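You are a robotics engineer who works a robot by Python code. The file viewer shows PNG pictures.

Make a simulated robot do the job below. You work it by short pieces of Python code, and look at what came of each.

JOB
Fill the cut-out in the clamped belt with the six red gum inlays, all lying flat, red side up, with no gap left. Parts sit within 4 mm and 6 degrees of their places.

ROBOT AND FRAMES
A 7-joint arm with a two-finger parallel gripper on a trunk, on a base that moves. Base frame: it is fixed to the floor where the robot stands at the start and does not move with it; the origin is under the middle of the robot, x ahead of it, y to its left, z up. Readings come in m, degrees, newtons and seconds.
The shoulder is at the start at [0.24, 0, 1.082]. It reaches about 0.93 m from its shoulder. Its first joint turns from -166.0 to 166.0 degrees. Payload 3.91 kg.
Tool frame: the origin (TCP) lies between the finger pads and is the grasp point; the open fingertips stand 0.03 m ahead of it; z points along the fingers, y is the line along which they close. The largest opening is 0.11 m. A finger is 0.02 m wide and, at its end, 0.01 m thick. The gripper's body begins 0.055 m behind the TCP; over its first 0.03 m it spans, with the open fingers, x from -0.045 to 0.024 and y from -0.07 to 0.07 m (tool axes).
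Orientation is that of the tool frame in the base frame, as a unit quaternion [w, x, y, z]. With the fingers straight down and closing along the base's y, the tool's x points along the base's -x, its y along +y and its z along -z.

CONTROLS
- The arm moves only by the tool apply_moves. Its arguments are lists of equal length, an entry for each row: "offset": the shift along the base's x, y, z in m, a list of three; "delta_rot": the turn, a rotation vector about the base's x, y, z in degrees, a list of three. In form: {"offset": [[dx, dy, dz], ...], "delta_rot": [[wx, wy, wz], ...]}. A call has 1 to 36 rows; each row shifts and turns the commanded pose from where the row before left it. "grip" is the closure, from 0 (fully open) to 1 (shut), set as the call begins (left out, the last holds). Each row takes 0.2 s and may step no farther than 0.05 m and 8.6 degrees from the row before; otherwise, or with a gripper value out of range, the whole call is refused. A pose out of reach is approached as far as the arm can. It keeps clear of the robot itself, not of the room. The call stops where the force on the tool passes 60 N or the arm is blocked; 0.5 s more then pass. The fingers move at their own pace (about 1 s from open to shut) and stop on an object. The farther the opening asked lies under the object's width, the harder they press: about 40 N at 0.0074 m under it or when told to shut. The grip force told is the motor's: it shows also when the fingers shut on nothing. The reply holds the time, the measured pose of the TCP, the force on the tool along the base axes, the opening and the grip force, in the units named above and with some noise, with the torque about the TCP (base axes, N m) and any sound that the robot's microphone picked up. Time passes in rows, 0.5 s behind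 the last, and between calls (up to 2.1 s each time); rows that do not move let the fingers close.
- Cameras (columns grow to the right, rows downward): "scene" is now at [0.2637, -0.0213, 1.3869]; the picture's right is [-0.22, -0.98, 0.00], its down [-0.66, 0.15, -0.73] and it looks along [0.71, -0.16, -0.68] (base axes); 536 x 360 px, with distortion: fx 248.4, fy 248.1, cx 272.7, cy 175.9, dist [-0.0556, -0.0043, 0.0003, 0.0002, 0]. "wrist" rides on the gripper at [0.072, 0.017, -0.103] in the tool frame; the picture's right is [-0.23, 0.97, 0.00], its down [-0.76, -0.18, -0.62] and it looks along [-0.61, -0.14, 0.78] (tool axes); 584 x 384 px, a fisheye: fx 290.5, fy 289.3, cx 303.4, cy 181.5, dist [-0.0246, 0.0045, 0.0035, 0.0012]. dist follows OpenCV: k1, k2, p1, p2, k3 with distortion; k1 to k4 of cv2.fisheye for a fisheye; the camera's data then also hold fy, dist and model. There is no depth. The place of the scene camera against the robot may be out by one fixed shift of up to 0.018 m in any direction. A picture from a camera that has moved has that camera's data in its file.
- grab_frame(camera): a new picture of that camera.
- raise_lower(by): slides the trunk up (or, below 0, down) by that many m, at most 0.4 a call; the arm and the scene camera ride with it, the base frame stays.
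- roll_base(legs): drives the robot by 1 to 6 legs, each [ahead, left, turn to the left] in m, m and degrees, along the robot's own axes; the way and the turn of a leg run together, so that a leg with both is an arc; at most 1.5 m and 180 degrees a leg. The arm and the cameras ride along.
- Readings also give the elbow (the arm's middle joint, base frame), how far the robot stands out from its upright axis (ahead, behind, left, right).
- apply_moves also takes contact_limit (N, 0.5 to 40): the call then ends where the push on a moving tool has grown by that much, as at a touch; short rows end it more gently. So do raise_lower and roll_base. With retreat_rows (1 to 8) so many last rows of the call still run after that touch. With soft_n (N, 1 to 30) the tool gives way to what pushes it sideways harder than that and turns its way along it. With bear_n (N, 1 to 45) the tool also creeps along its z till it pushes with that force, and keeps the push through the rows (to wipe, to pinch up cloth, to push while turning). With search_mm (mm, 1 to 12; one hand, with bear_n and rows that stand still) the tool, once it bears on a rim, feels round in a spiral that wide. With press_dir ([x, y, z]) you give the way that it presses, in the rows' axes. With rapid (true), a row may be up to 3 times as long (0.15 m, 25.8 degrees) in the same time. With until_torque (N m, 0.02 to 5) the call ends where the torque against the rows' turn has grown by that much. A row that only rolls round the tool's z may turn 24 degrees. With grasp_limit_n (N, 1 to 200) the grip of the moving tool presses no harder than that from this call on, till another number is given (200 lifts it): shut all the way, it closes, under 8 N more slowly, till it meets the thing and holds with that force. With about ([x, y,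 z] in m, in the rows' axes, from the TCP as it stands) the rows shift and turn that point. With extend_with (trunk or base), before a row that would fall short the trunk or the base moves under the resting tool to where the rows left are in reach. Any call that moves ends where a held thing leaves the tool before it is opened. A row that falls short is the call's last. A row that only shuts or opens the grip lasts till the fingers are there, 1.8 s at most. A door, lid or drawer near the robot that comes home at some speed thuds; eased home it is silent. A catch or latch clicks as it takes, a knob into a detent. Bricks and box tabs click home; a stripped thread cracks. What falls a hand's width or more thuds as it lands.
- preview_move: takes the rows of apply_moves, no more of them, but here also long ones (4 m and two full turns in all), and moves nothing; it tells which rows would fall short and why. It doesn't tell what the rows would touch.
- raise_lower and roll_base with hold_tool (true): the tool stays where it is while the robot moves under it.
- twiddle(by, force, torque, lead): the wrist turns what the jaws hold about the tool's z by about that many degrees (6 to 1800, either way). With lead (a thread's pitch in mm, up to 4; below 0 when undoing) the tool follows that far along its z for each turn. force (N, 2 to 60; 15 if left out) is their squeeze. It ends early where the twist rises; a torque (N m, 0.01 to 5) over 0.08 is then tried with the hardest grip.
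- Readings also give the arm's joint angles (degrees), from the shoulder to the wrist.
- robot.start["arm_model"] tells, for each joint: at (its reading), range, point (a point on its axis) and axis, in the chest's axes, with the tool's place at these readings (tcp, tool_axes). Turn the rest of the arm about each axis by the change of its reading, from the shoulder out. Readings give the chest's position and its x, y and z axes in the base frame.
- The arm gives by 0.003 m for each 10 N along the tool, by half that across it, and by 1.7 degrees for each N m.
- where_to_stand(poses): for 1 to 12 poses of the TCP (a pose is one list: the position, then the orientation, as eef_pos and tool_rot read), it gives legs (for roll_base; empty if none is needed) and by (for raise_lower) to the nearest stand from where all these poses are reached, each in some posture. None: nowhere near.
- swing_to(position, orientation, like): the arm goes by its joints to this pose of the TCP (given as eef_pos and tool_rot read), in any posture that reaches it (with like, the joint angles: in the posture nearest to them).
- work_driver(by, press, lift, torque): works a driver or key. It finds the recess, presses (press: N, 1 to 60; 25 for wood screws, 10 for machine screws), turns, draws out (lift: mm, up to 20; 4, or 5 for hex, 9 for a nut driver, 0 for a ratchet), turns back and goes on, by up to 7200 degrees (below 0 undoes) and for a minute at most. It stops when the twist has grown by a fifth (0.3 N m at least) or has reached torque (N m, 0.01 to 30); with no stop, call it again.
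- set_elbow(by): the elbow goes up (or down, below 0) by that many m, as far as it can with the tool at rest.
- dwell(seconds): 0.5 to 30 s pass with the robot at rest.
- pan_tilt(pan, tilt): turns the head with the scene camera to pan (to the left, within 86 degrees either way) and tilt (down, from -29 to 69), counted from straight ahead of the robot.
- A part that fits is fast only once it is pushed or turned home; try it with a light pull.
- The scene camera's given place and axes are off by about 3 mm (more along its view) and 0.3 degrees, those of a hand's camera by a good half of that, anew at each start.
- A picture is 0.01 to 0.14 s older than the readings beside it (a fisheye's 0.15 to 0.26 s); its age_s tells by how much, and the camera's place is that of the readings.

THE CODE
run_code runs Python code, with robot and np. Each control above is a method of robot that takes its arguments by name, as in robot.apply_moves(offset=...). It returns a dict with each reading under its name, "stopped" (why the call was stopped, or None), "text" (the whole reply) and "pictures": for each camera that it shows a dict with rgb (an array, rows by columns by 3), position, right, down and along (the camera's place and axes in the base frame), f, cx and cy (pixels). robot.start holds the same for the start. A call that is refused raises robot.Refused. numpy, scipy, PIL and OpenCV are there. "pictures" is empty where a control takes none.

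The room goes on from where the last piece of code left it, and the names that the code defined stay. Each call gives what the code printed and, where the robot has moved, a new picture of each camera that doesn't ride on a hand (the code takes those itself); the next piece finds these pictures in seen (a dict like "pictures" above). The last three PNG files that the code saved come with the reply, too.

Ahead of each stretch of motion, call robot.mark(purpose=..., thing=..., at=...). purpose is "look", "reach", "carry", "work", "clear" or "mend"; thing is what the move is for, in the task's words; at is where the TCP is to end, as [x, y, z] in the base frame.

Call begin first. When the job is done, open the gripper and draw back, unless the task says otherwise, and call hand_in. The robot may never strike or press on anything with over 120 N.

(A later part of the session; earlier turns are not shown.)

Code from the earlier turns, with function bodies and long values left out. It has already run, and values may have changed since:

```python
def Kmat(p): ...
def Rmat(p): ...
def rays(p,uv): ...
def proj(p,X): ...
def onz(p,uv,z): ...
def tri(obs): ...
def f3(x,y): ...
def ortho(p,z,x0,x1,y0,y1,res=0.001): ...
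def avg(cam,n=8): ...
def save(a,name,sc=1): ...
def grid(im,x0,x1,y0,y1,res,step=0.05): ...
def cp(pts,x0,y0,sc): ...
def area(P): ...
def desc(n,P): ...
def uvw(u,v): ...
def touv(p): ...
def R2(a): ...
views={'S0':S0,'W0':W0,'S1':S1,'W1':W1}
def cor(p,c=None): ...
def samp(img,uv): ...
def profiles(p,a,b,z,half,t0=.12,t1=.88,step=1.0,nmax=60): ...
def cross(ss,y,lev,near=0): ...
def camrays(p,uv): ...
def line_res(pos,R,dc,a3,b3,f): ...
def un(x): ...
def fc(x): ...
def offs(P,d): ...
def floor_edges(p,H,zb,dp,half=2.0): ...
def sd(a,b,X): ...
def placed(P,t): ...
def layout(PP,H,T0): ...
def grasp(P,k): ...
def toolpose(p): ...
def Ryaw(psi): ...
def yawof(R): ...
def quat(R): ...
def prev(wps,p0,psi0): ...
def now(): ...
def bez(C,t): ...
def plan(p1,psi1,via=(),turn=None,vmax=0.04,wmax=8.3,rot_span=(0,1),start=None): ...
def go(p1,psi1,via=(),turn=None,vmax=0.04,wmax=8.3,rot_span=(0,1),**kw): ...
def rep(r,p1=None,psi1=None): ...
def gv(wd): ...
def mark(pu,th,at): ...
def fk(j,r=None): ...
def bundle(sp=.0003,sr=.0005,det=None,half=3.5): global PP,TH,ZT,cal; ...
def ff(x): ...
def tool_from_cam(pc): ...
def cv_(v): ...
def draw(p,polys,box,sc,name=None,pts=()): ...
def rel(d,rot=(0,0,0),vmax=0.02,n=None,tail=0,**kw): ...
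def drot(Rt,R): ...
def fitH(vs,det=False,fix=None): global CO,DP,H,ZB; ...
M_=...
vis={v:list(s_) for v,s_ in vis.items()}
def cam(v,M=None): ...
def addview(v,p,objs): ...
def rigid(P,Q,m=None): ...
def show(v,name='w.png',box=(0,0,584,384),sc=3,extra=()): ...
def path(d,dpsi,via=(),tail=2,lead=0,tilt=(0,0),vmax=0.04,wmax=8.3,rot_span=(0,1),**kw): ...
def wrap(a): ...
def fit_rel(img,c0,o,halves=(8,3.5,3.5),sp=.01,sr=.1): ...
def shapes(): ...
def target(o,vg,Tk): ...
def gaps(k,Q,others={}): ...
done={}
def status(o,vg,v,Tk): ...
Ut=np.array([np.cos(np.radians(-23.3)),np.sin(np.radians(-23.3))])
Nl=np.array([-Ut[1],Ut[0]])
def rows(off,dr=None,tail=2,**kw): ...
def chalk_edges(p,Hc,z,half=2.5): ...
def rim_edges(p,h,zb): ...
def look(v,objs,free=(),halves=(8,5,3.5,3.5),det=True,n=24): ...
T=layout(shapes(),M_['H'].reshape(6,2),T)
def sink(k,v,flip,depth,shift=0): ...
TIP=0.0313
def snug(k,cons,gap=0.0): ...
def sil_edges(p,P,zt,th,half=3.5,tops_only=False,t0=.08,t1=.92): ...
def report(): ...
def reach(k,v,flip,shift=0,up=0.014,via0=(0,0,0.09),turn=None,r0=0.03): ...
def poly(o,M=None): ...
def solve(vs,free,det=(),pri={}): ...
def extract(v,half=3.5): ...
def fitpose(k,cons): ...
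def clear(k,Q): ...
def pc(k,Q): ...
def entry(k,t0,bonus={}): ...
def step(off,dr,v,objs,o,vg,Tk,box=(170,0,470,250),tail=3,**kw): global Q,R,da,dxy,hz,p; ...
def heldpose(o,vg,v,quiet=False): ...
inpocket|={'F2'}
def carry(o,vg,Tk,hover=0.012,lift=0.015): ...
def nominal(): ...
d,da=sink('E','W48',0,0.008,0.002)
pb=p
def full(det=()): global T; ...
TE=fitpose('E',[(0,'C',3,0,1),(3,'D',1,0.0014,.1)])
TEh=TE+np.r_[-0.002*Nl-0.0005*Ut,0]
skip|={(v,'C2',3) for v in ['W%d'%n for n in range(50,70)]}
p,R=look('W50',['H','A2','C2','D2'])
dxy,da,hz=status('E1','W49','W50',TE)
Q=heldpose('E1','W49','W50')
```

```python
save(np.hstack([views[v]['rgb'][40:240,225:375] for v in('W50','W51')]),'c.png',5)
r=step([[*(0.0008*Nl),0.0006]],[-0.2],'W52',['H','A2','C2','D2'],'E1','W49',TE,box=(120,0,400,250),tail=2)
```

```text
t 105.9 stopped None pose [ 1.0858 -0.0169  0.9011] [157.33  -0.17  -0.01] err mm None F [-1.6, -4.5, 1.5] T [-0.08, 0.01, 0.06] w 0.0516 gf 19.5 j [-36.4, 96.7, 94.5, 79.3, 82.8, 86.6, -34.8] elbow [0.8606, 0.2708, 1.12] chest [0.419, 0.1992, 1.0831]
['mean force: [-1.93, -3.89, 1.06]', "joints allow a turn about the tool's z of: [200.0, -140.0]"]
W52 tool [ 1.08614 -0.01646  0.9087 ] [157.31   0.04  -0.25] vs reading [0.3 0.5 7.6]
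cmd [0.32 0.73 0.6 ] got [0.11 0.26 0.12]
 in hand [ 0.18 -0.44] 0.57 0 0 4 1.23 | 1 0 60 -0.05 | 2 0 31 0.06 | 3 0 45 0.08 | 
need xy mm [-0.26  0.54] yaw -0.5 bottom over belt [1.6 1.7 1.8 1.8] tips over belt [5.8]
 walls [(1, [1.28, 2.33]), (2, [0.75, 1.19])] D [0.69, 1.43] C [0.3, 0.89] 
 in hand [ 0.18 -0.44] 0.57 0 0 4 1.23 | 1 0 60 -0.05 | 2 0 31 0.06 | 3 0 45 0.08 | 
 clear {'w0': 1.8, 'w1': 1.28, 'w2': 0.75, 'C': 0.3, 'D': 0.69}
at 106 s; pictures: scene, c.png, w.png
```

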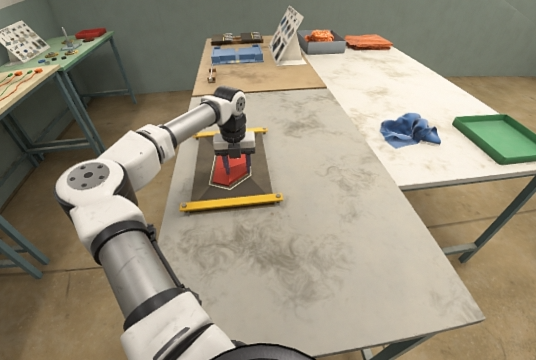

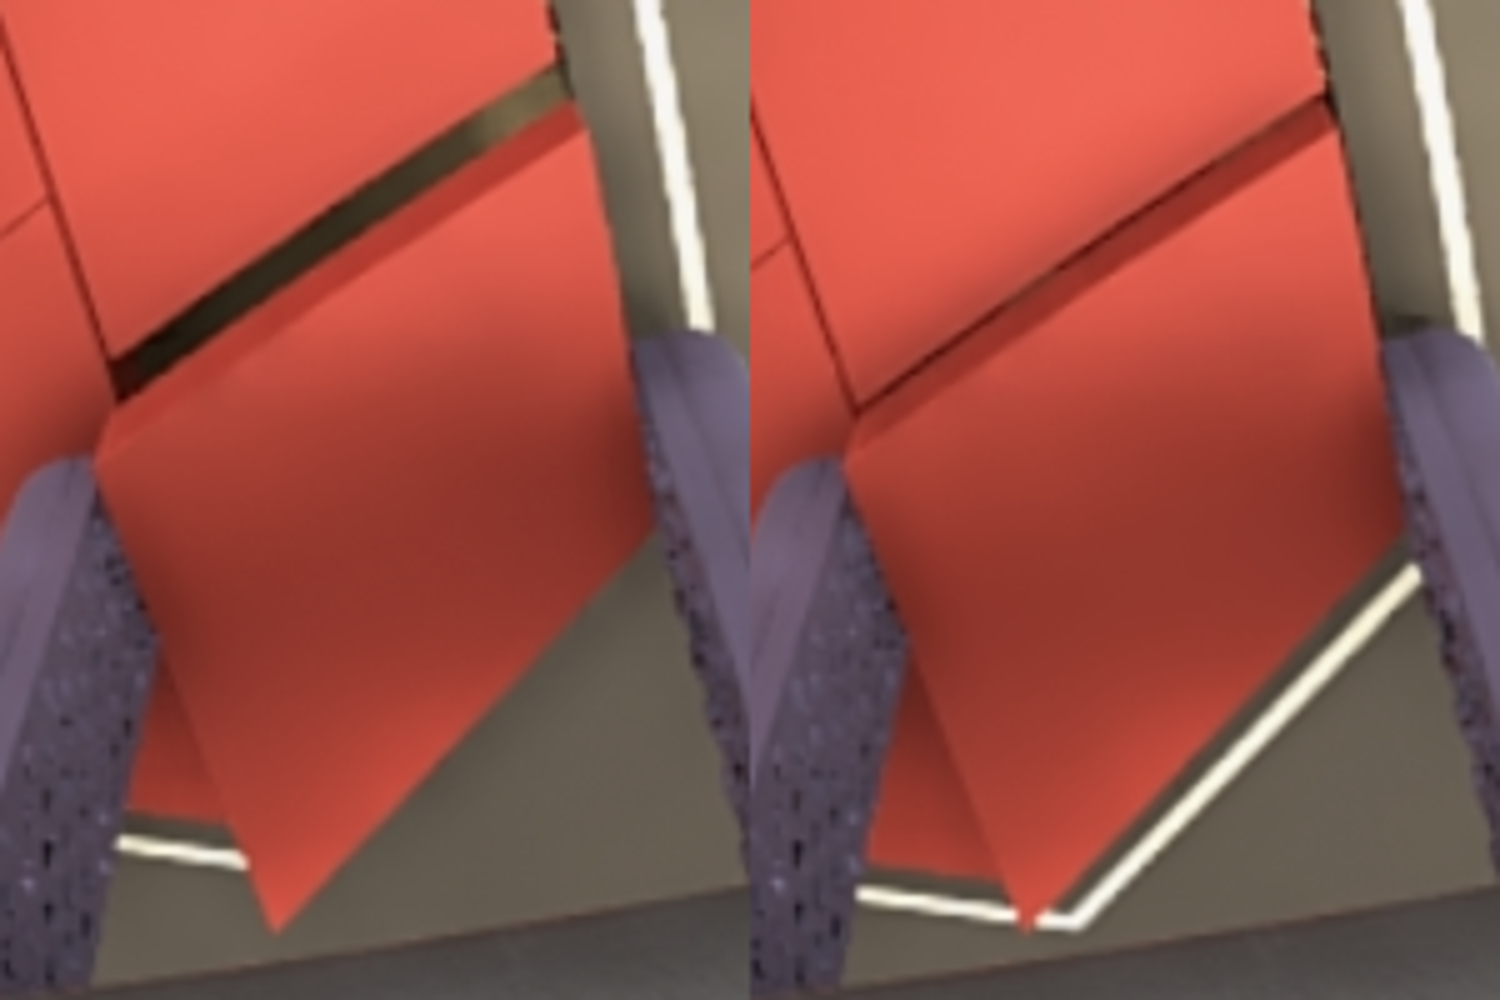

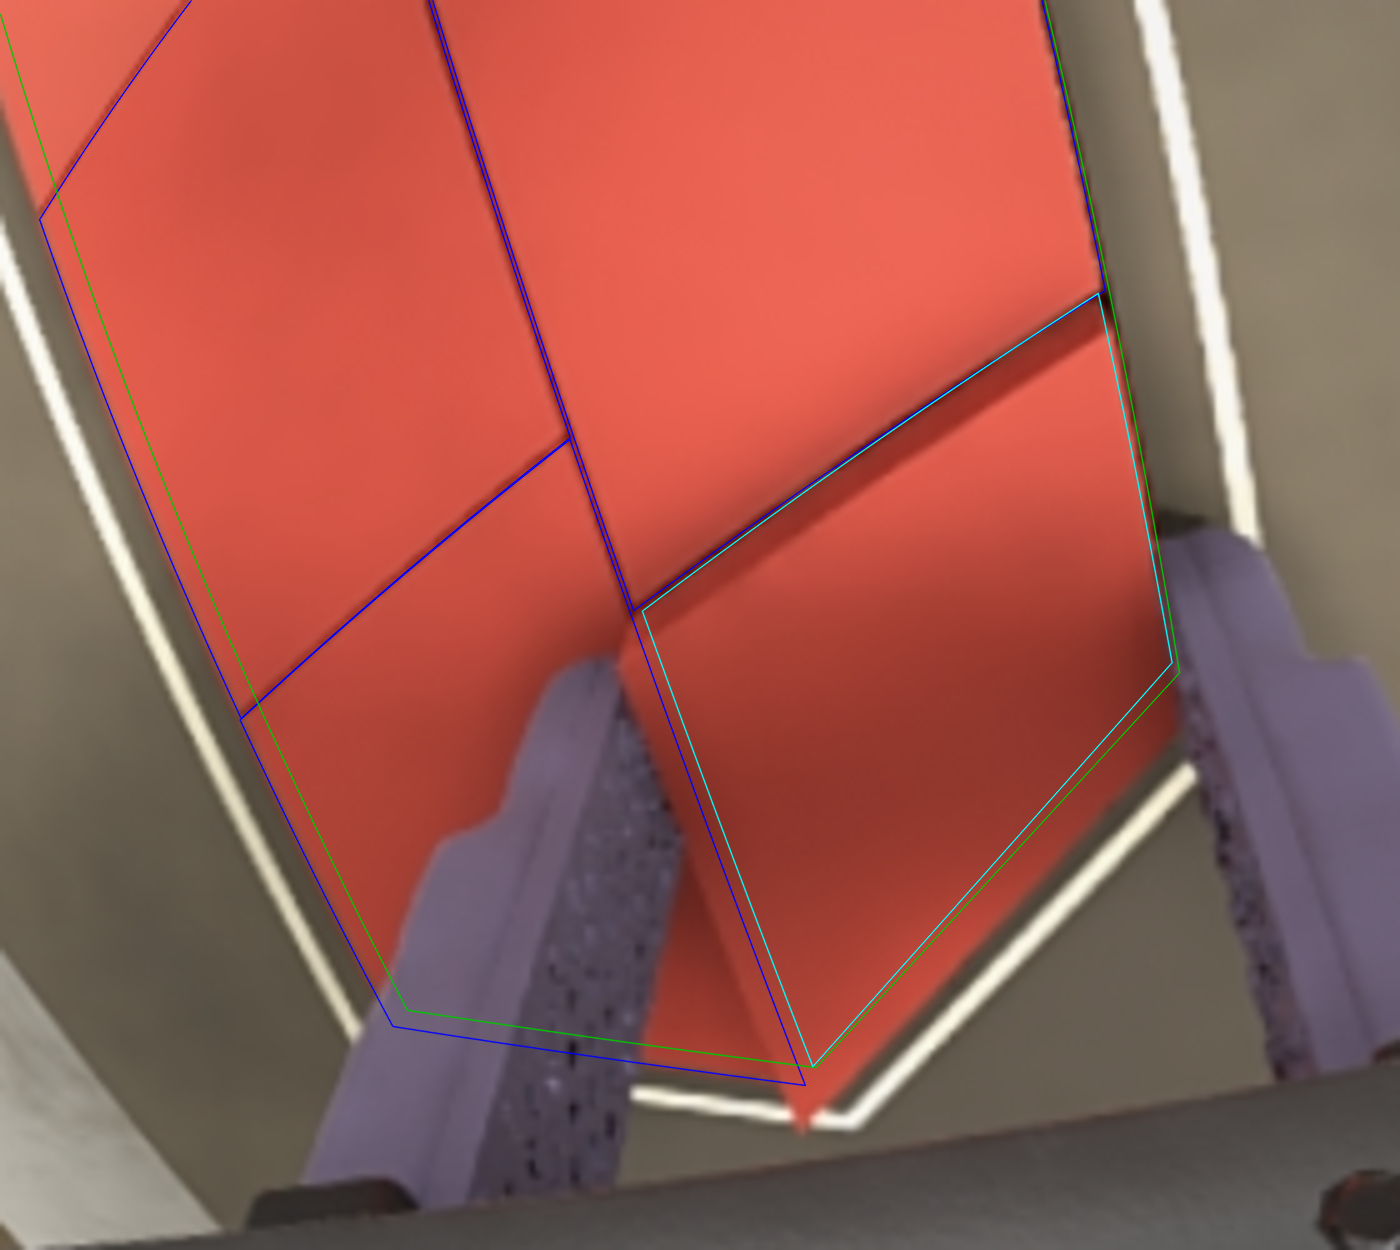

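```python
mark('clear','red gum inlay',now()[0])
r=rows([[*(-0.0005*Nl),0]],tail=4,grip=gv(0.062))
M_['TE2']=TE.copy();inpocket.add('E2');skip|={(v,o,i) for v in ['W%d'%n for n in range(53,70)] for o,i in (('E2',0),('E2',3),('D2',1),('D2',2))}
p,R=look('W53',['H','A2','C2'],det=False);vis['W53']+=['E2']
pri={'TE2':(M_['TE2'].copy(),np.array([.001,.001,.01]))}
for hf in (6,3.5,3.5): extract('W53',hf);solve(['W53'],['vW53','TE2'],pri=pri)
solve(['W53'],['vW53','TE2'],pri=pri,det=['W53'])
done.update(E='E2');report();nominal();show('W53');save(views['W53']['rgb'][0:250,120:400],'c.png',5)
```

```text
t 108.3 stopped None pose [ 1.0858 -0.0168  0.9003] [157.36  -0.23  -0.02] err mm None F [0.0, 0.3, 0.5] T [0.0, 0.01, 0.01] w 0.0626 gf 0.1 j [-36.2, 96.7, 94.5, 79.0, 82.8, 86.7, -34.7] elbow [0.8608, 0.2705, 1.1217] chest [0.4192, 0.1994, 1.0831]
['mean force: [-0.01, -0.15, 0.27]', "joints allow a turn about the tool's z of: [200.0, -140.0]"]
W53 tool [ 1.08692 -0.01626  0.90852] [157.18  -0.22  -0.05] vs reading [1.1 0.5 8.3]
W53: c 0 0 49 -0.01 0.08 | c 1 0 85 -0.03 0.06 | c 2 0 45 0.05 0.12 | c 5 0 80 -0.05 0.05 | A2 3 0 60 0.13 0.04 | C2 1 0 36 -0.16 0.11 | C2 2 0 33 0.08 0.08 | E2 1 0 60 0.01 0.09 | E2 2 0 60 -0.02 0.24 | 
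vW53 [-0.78  0.46 -0.74 -0.5  -1.56  0.65] sd [0.28 0.19 0.17 0.9  1.51 0.9 ]
TE2 [1082.26  -15.21 -717.71] sd [0.07 0.08 1.53]
cost 40.640841520291936 533
B proud 4.75 walls [(4, [-0.12, 0.01]), (5, [-0.21, -0.14])] A [-0.02, 0.06] F [0.96, 0.8] 
A proud 4.75 walls [(5, [0.03, 0.11])] B [0.06, -0.02] C [0.06, 0.12] D [0.34, 0.35] F [0.78, 0.73] 
C proud 4.75 walls [(5, [-0.09, -0.13]), (0, [1.35, 1.26])] A [0.12, 0.06] E [0.23, 0.54] D [0.42, 0.44] 
F proud 4.75 walls [(2, [0.54, 0.46]), (3, [-0.01, 0.01])] D [-0.26, -0.13] B [0.8, 0.96] A [0.73, 0.78] 
D proud 4.75 walls [(2, [0.7, 0.56])] E [1.11, 1.11] F [-0.13, -0.26] A [0.35, 0.34] C [0.44, 0.42] 
E proud 4.75 walls [(1, [2.06, 2.16]), (2, [0.76, 0.65])] D [1.11, 1.11] C [0.54, 0.23] 
B off nominal u,n mm -0.36 0.45 deg 0.08
A off nominal u,n mm 0.61 0.17 deg 0.01
C off nominal u,n mm 1.29 0.24 deg 0.01
F off nominal u,n mm 1.13 0.29 deg 0.13
D off nominal u,n mm 2.33 0.55 deg -0.03
E off nominal u,n mm 1.98 0.58 deg -0.09
at 108 s; pictures: scene, w.png, c.png
```

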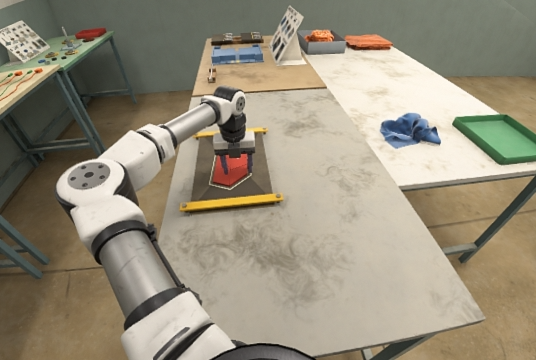

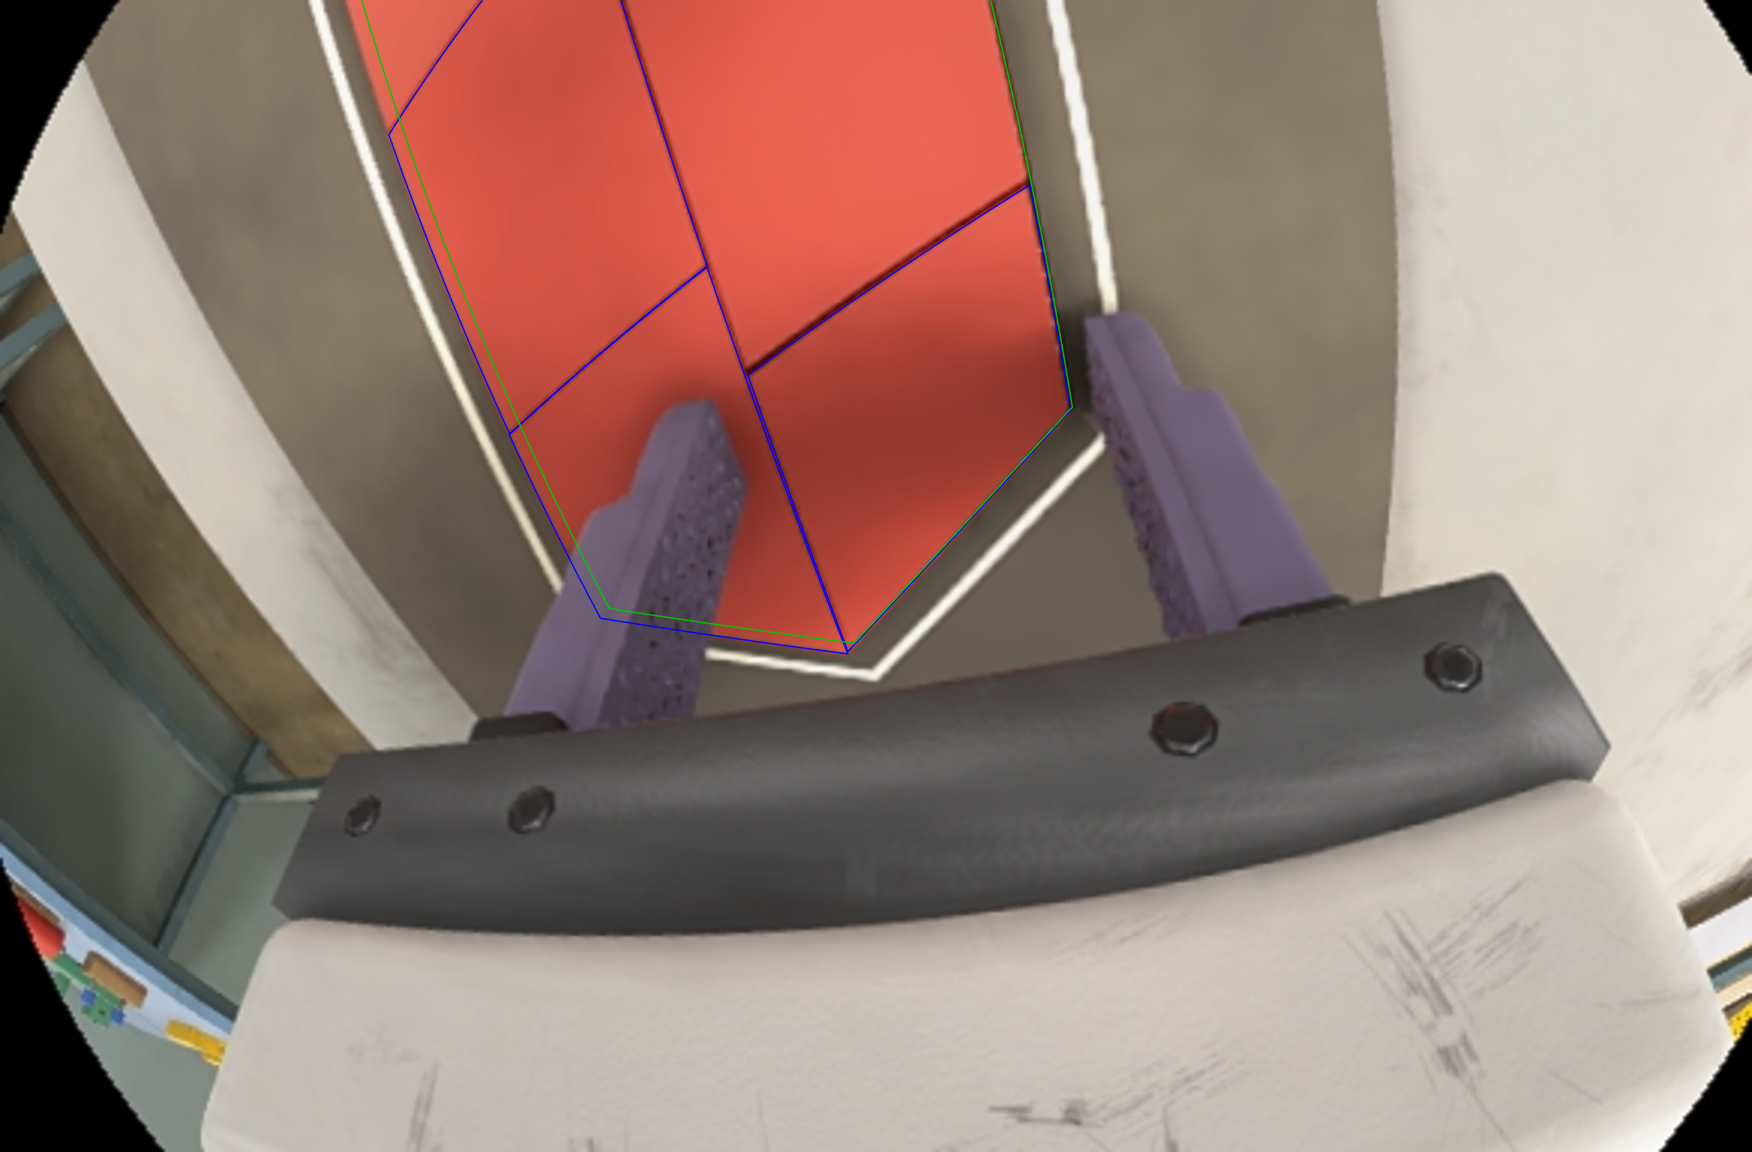

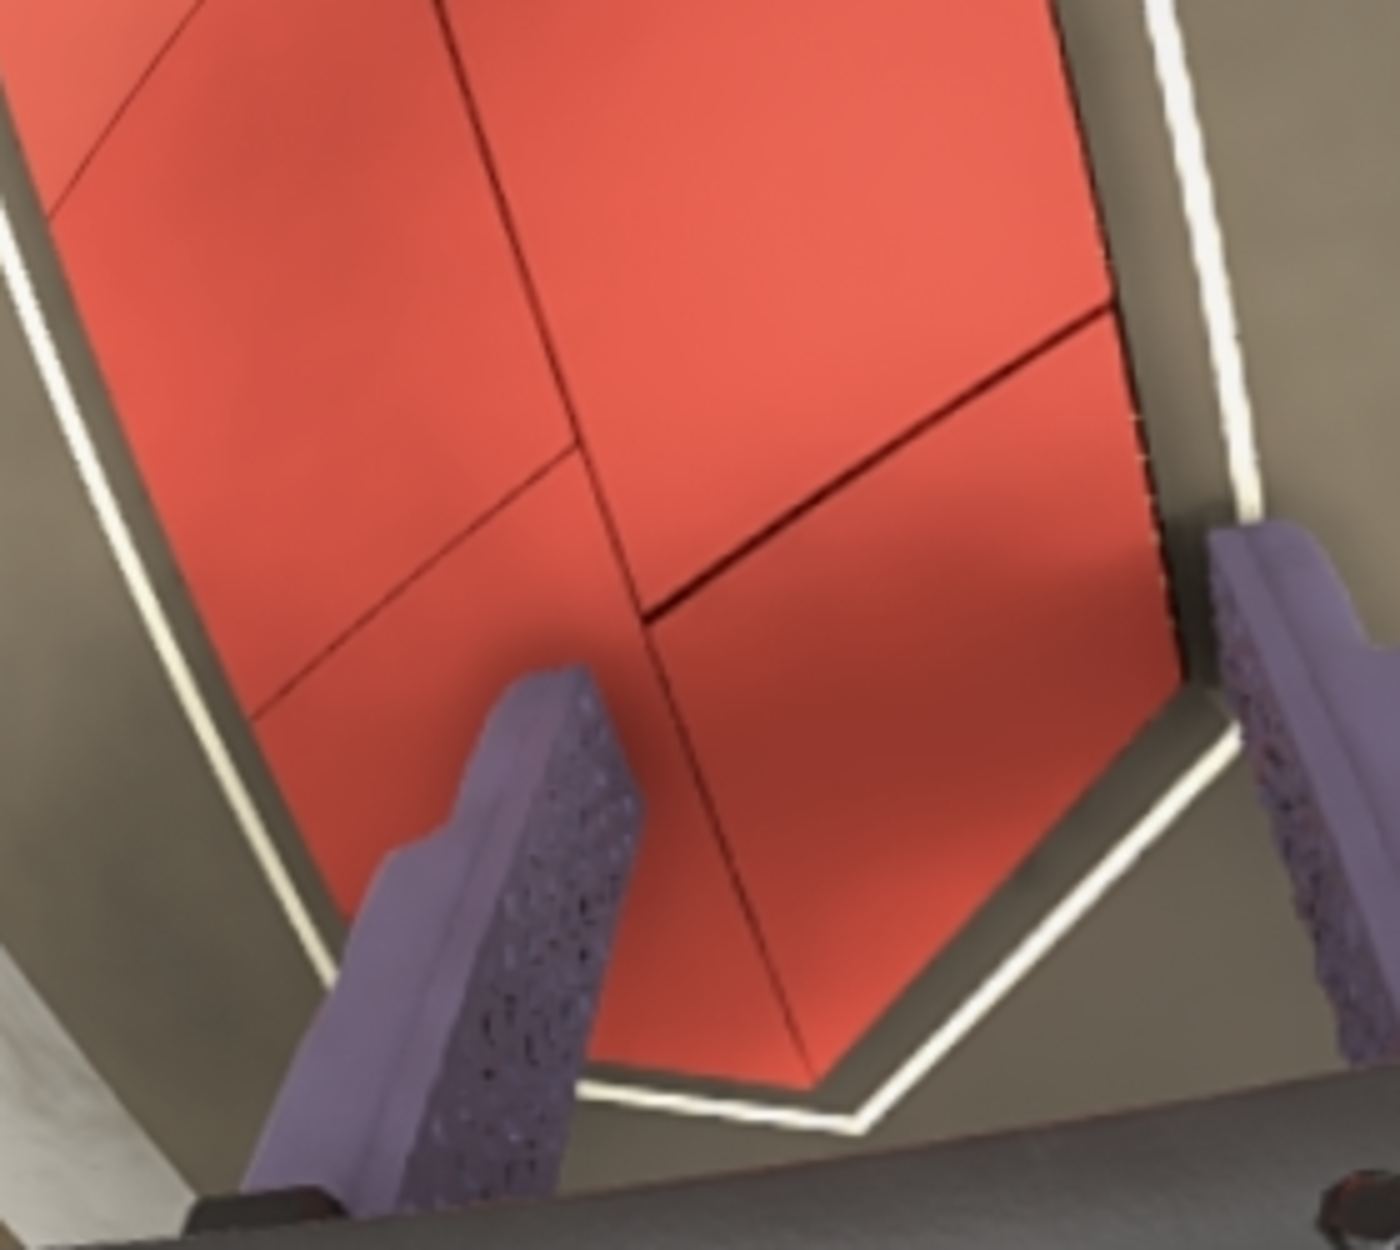

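```python
d=np.array([-0.09,0.17,0.16]);mark('clear','clamped belt',now()[0]+d)
r=rows([[0,0,0.006],[0,0,0.012]],tail=0)
r=path(d-[0,0,0.018],0,via=[[0,0,0.09]],grip=0.0,tail=2)
addview('S54',avg('scene'),['H'])
for hf in (5,3.5): extract('S54',hf);solve(['S54'],['vS54'])
c=cam('S54');box=(195,120,275,205)
a1=draw(c,[],box,10);a2=draw(c,[(*poly(o),(0,0,255)) for o in done.values()],box,10)
save(np.hstack([a1,a2]),'c.png');save(avg('wrist',16)['rgb'],'w.png',2)
```

```text
t 109.1 stopped None pose [ 1.0857 -0.0173  0.9195] [157.31  -0.24  -0.02] err mm None F [-0.2, 0.3, 0.8] T [0.02, 0.02, -0.03] w 0.0626 gf 0.1 j [-36.2, 98.0, 93.5, 78.8, 81.7, 87.9, -34.6] elbow [0.8618, 0.2668, 1.1288] chest [0.419, 0.1994, 1.0832]
["joints allow a turn about the tool's z of: [200.0, -140.0]"]
t 111.3 stopped None pose [0.9957 0.1551 1.061 ] [157.36  -0.38   0.01] err mm [-0.   2.4 -0.5] F [-0.1, -0.7, -0.6] T [0.01, 0.0, 0.01] w 0.1096 gf 0.1 j [-66.8, 108.2, 77.6, 100.9, 69.9, 97.8, -29.8] elbow [0.7517, 0.4182, 1.2027] chest [0.4192, 0.1993, 1.0831]
['mean force: [0.2, -0.12, 0.48]', "joints allow a turn about the tool's z of: [200.0, -120.0]"]
at 111 s; pictures: scene, c.png, w.png
```

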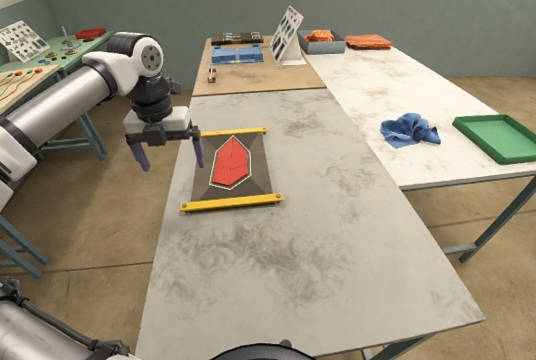

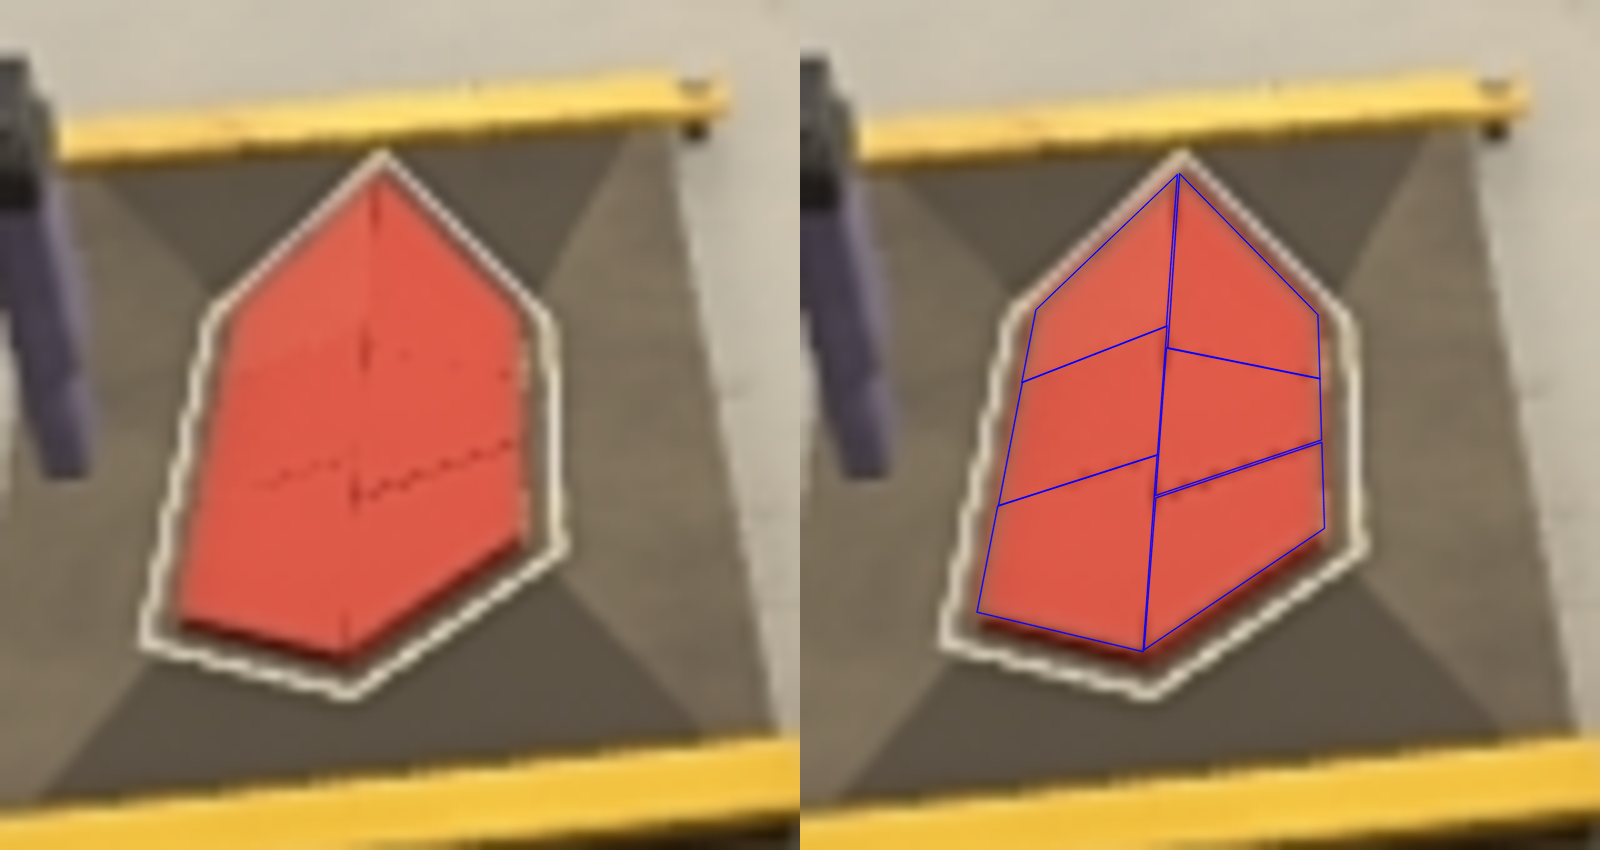

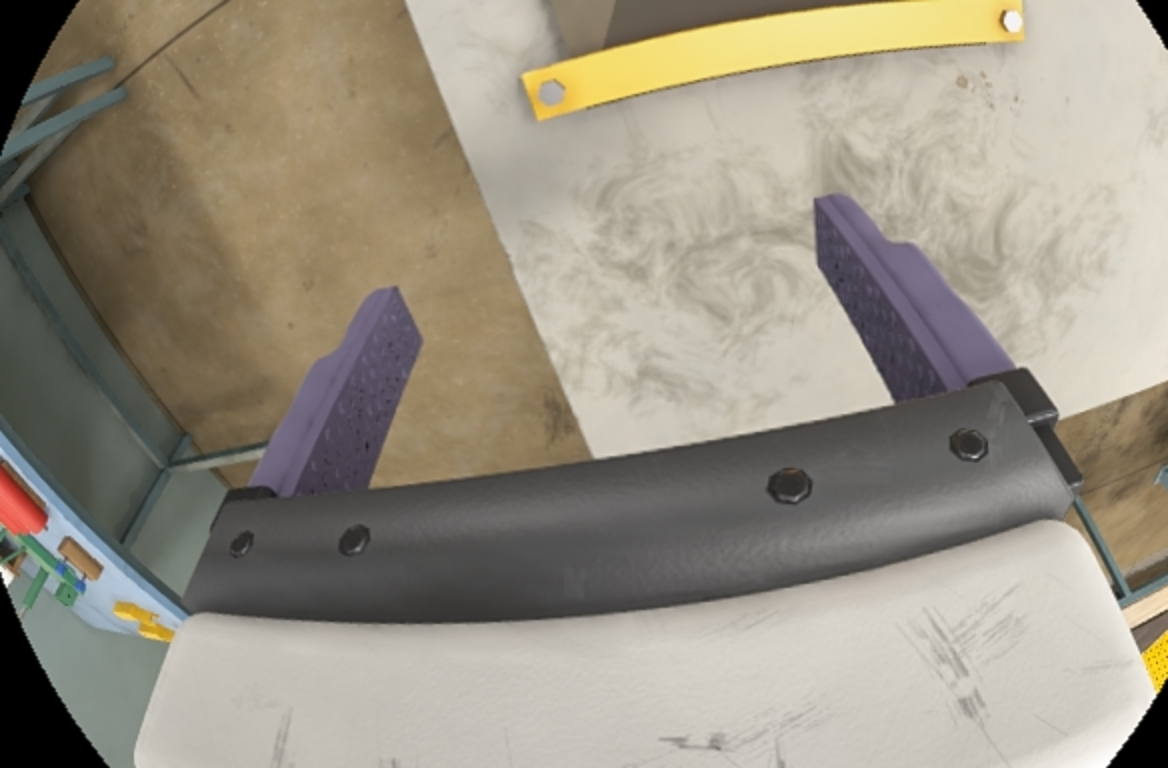

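Request:
hand_in()

```text
Handed in.
```

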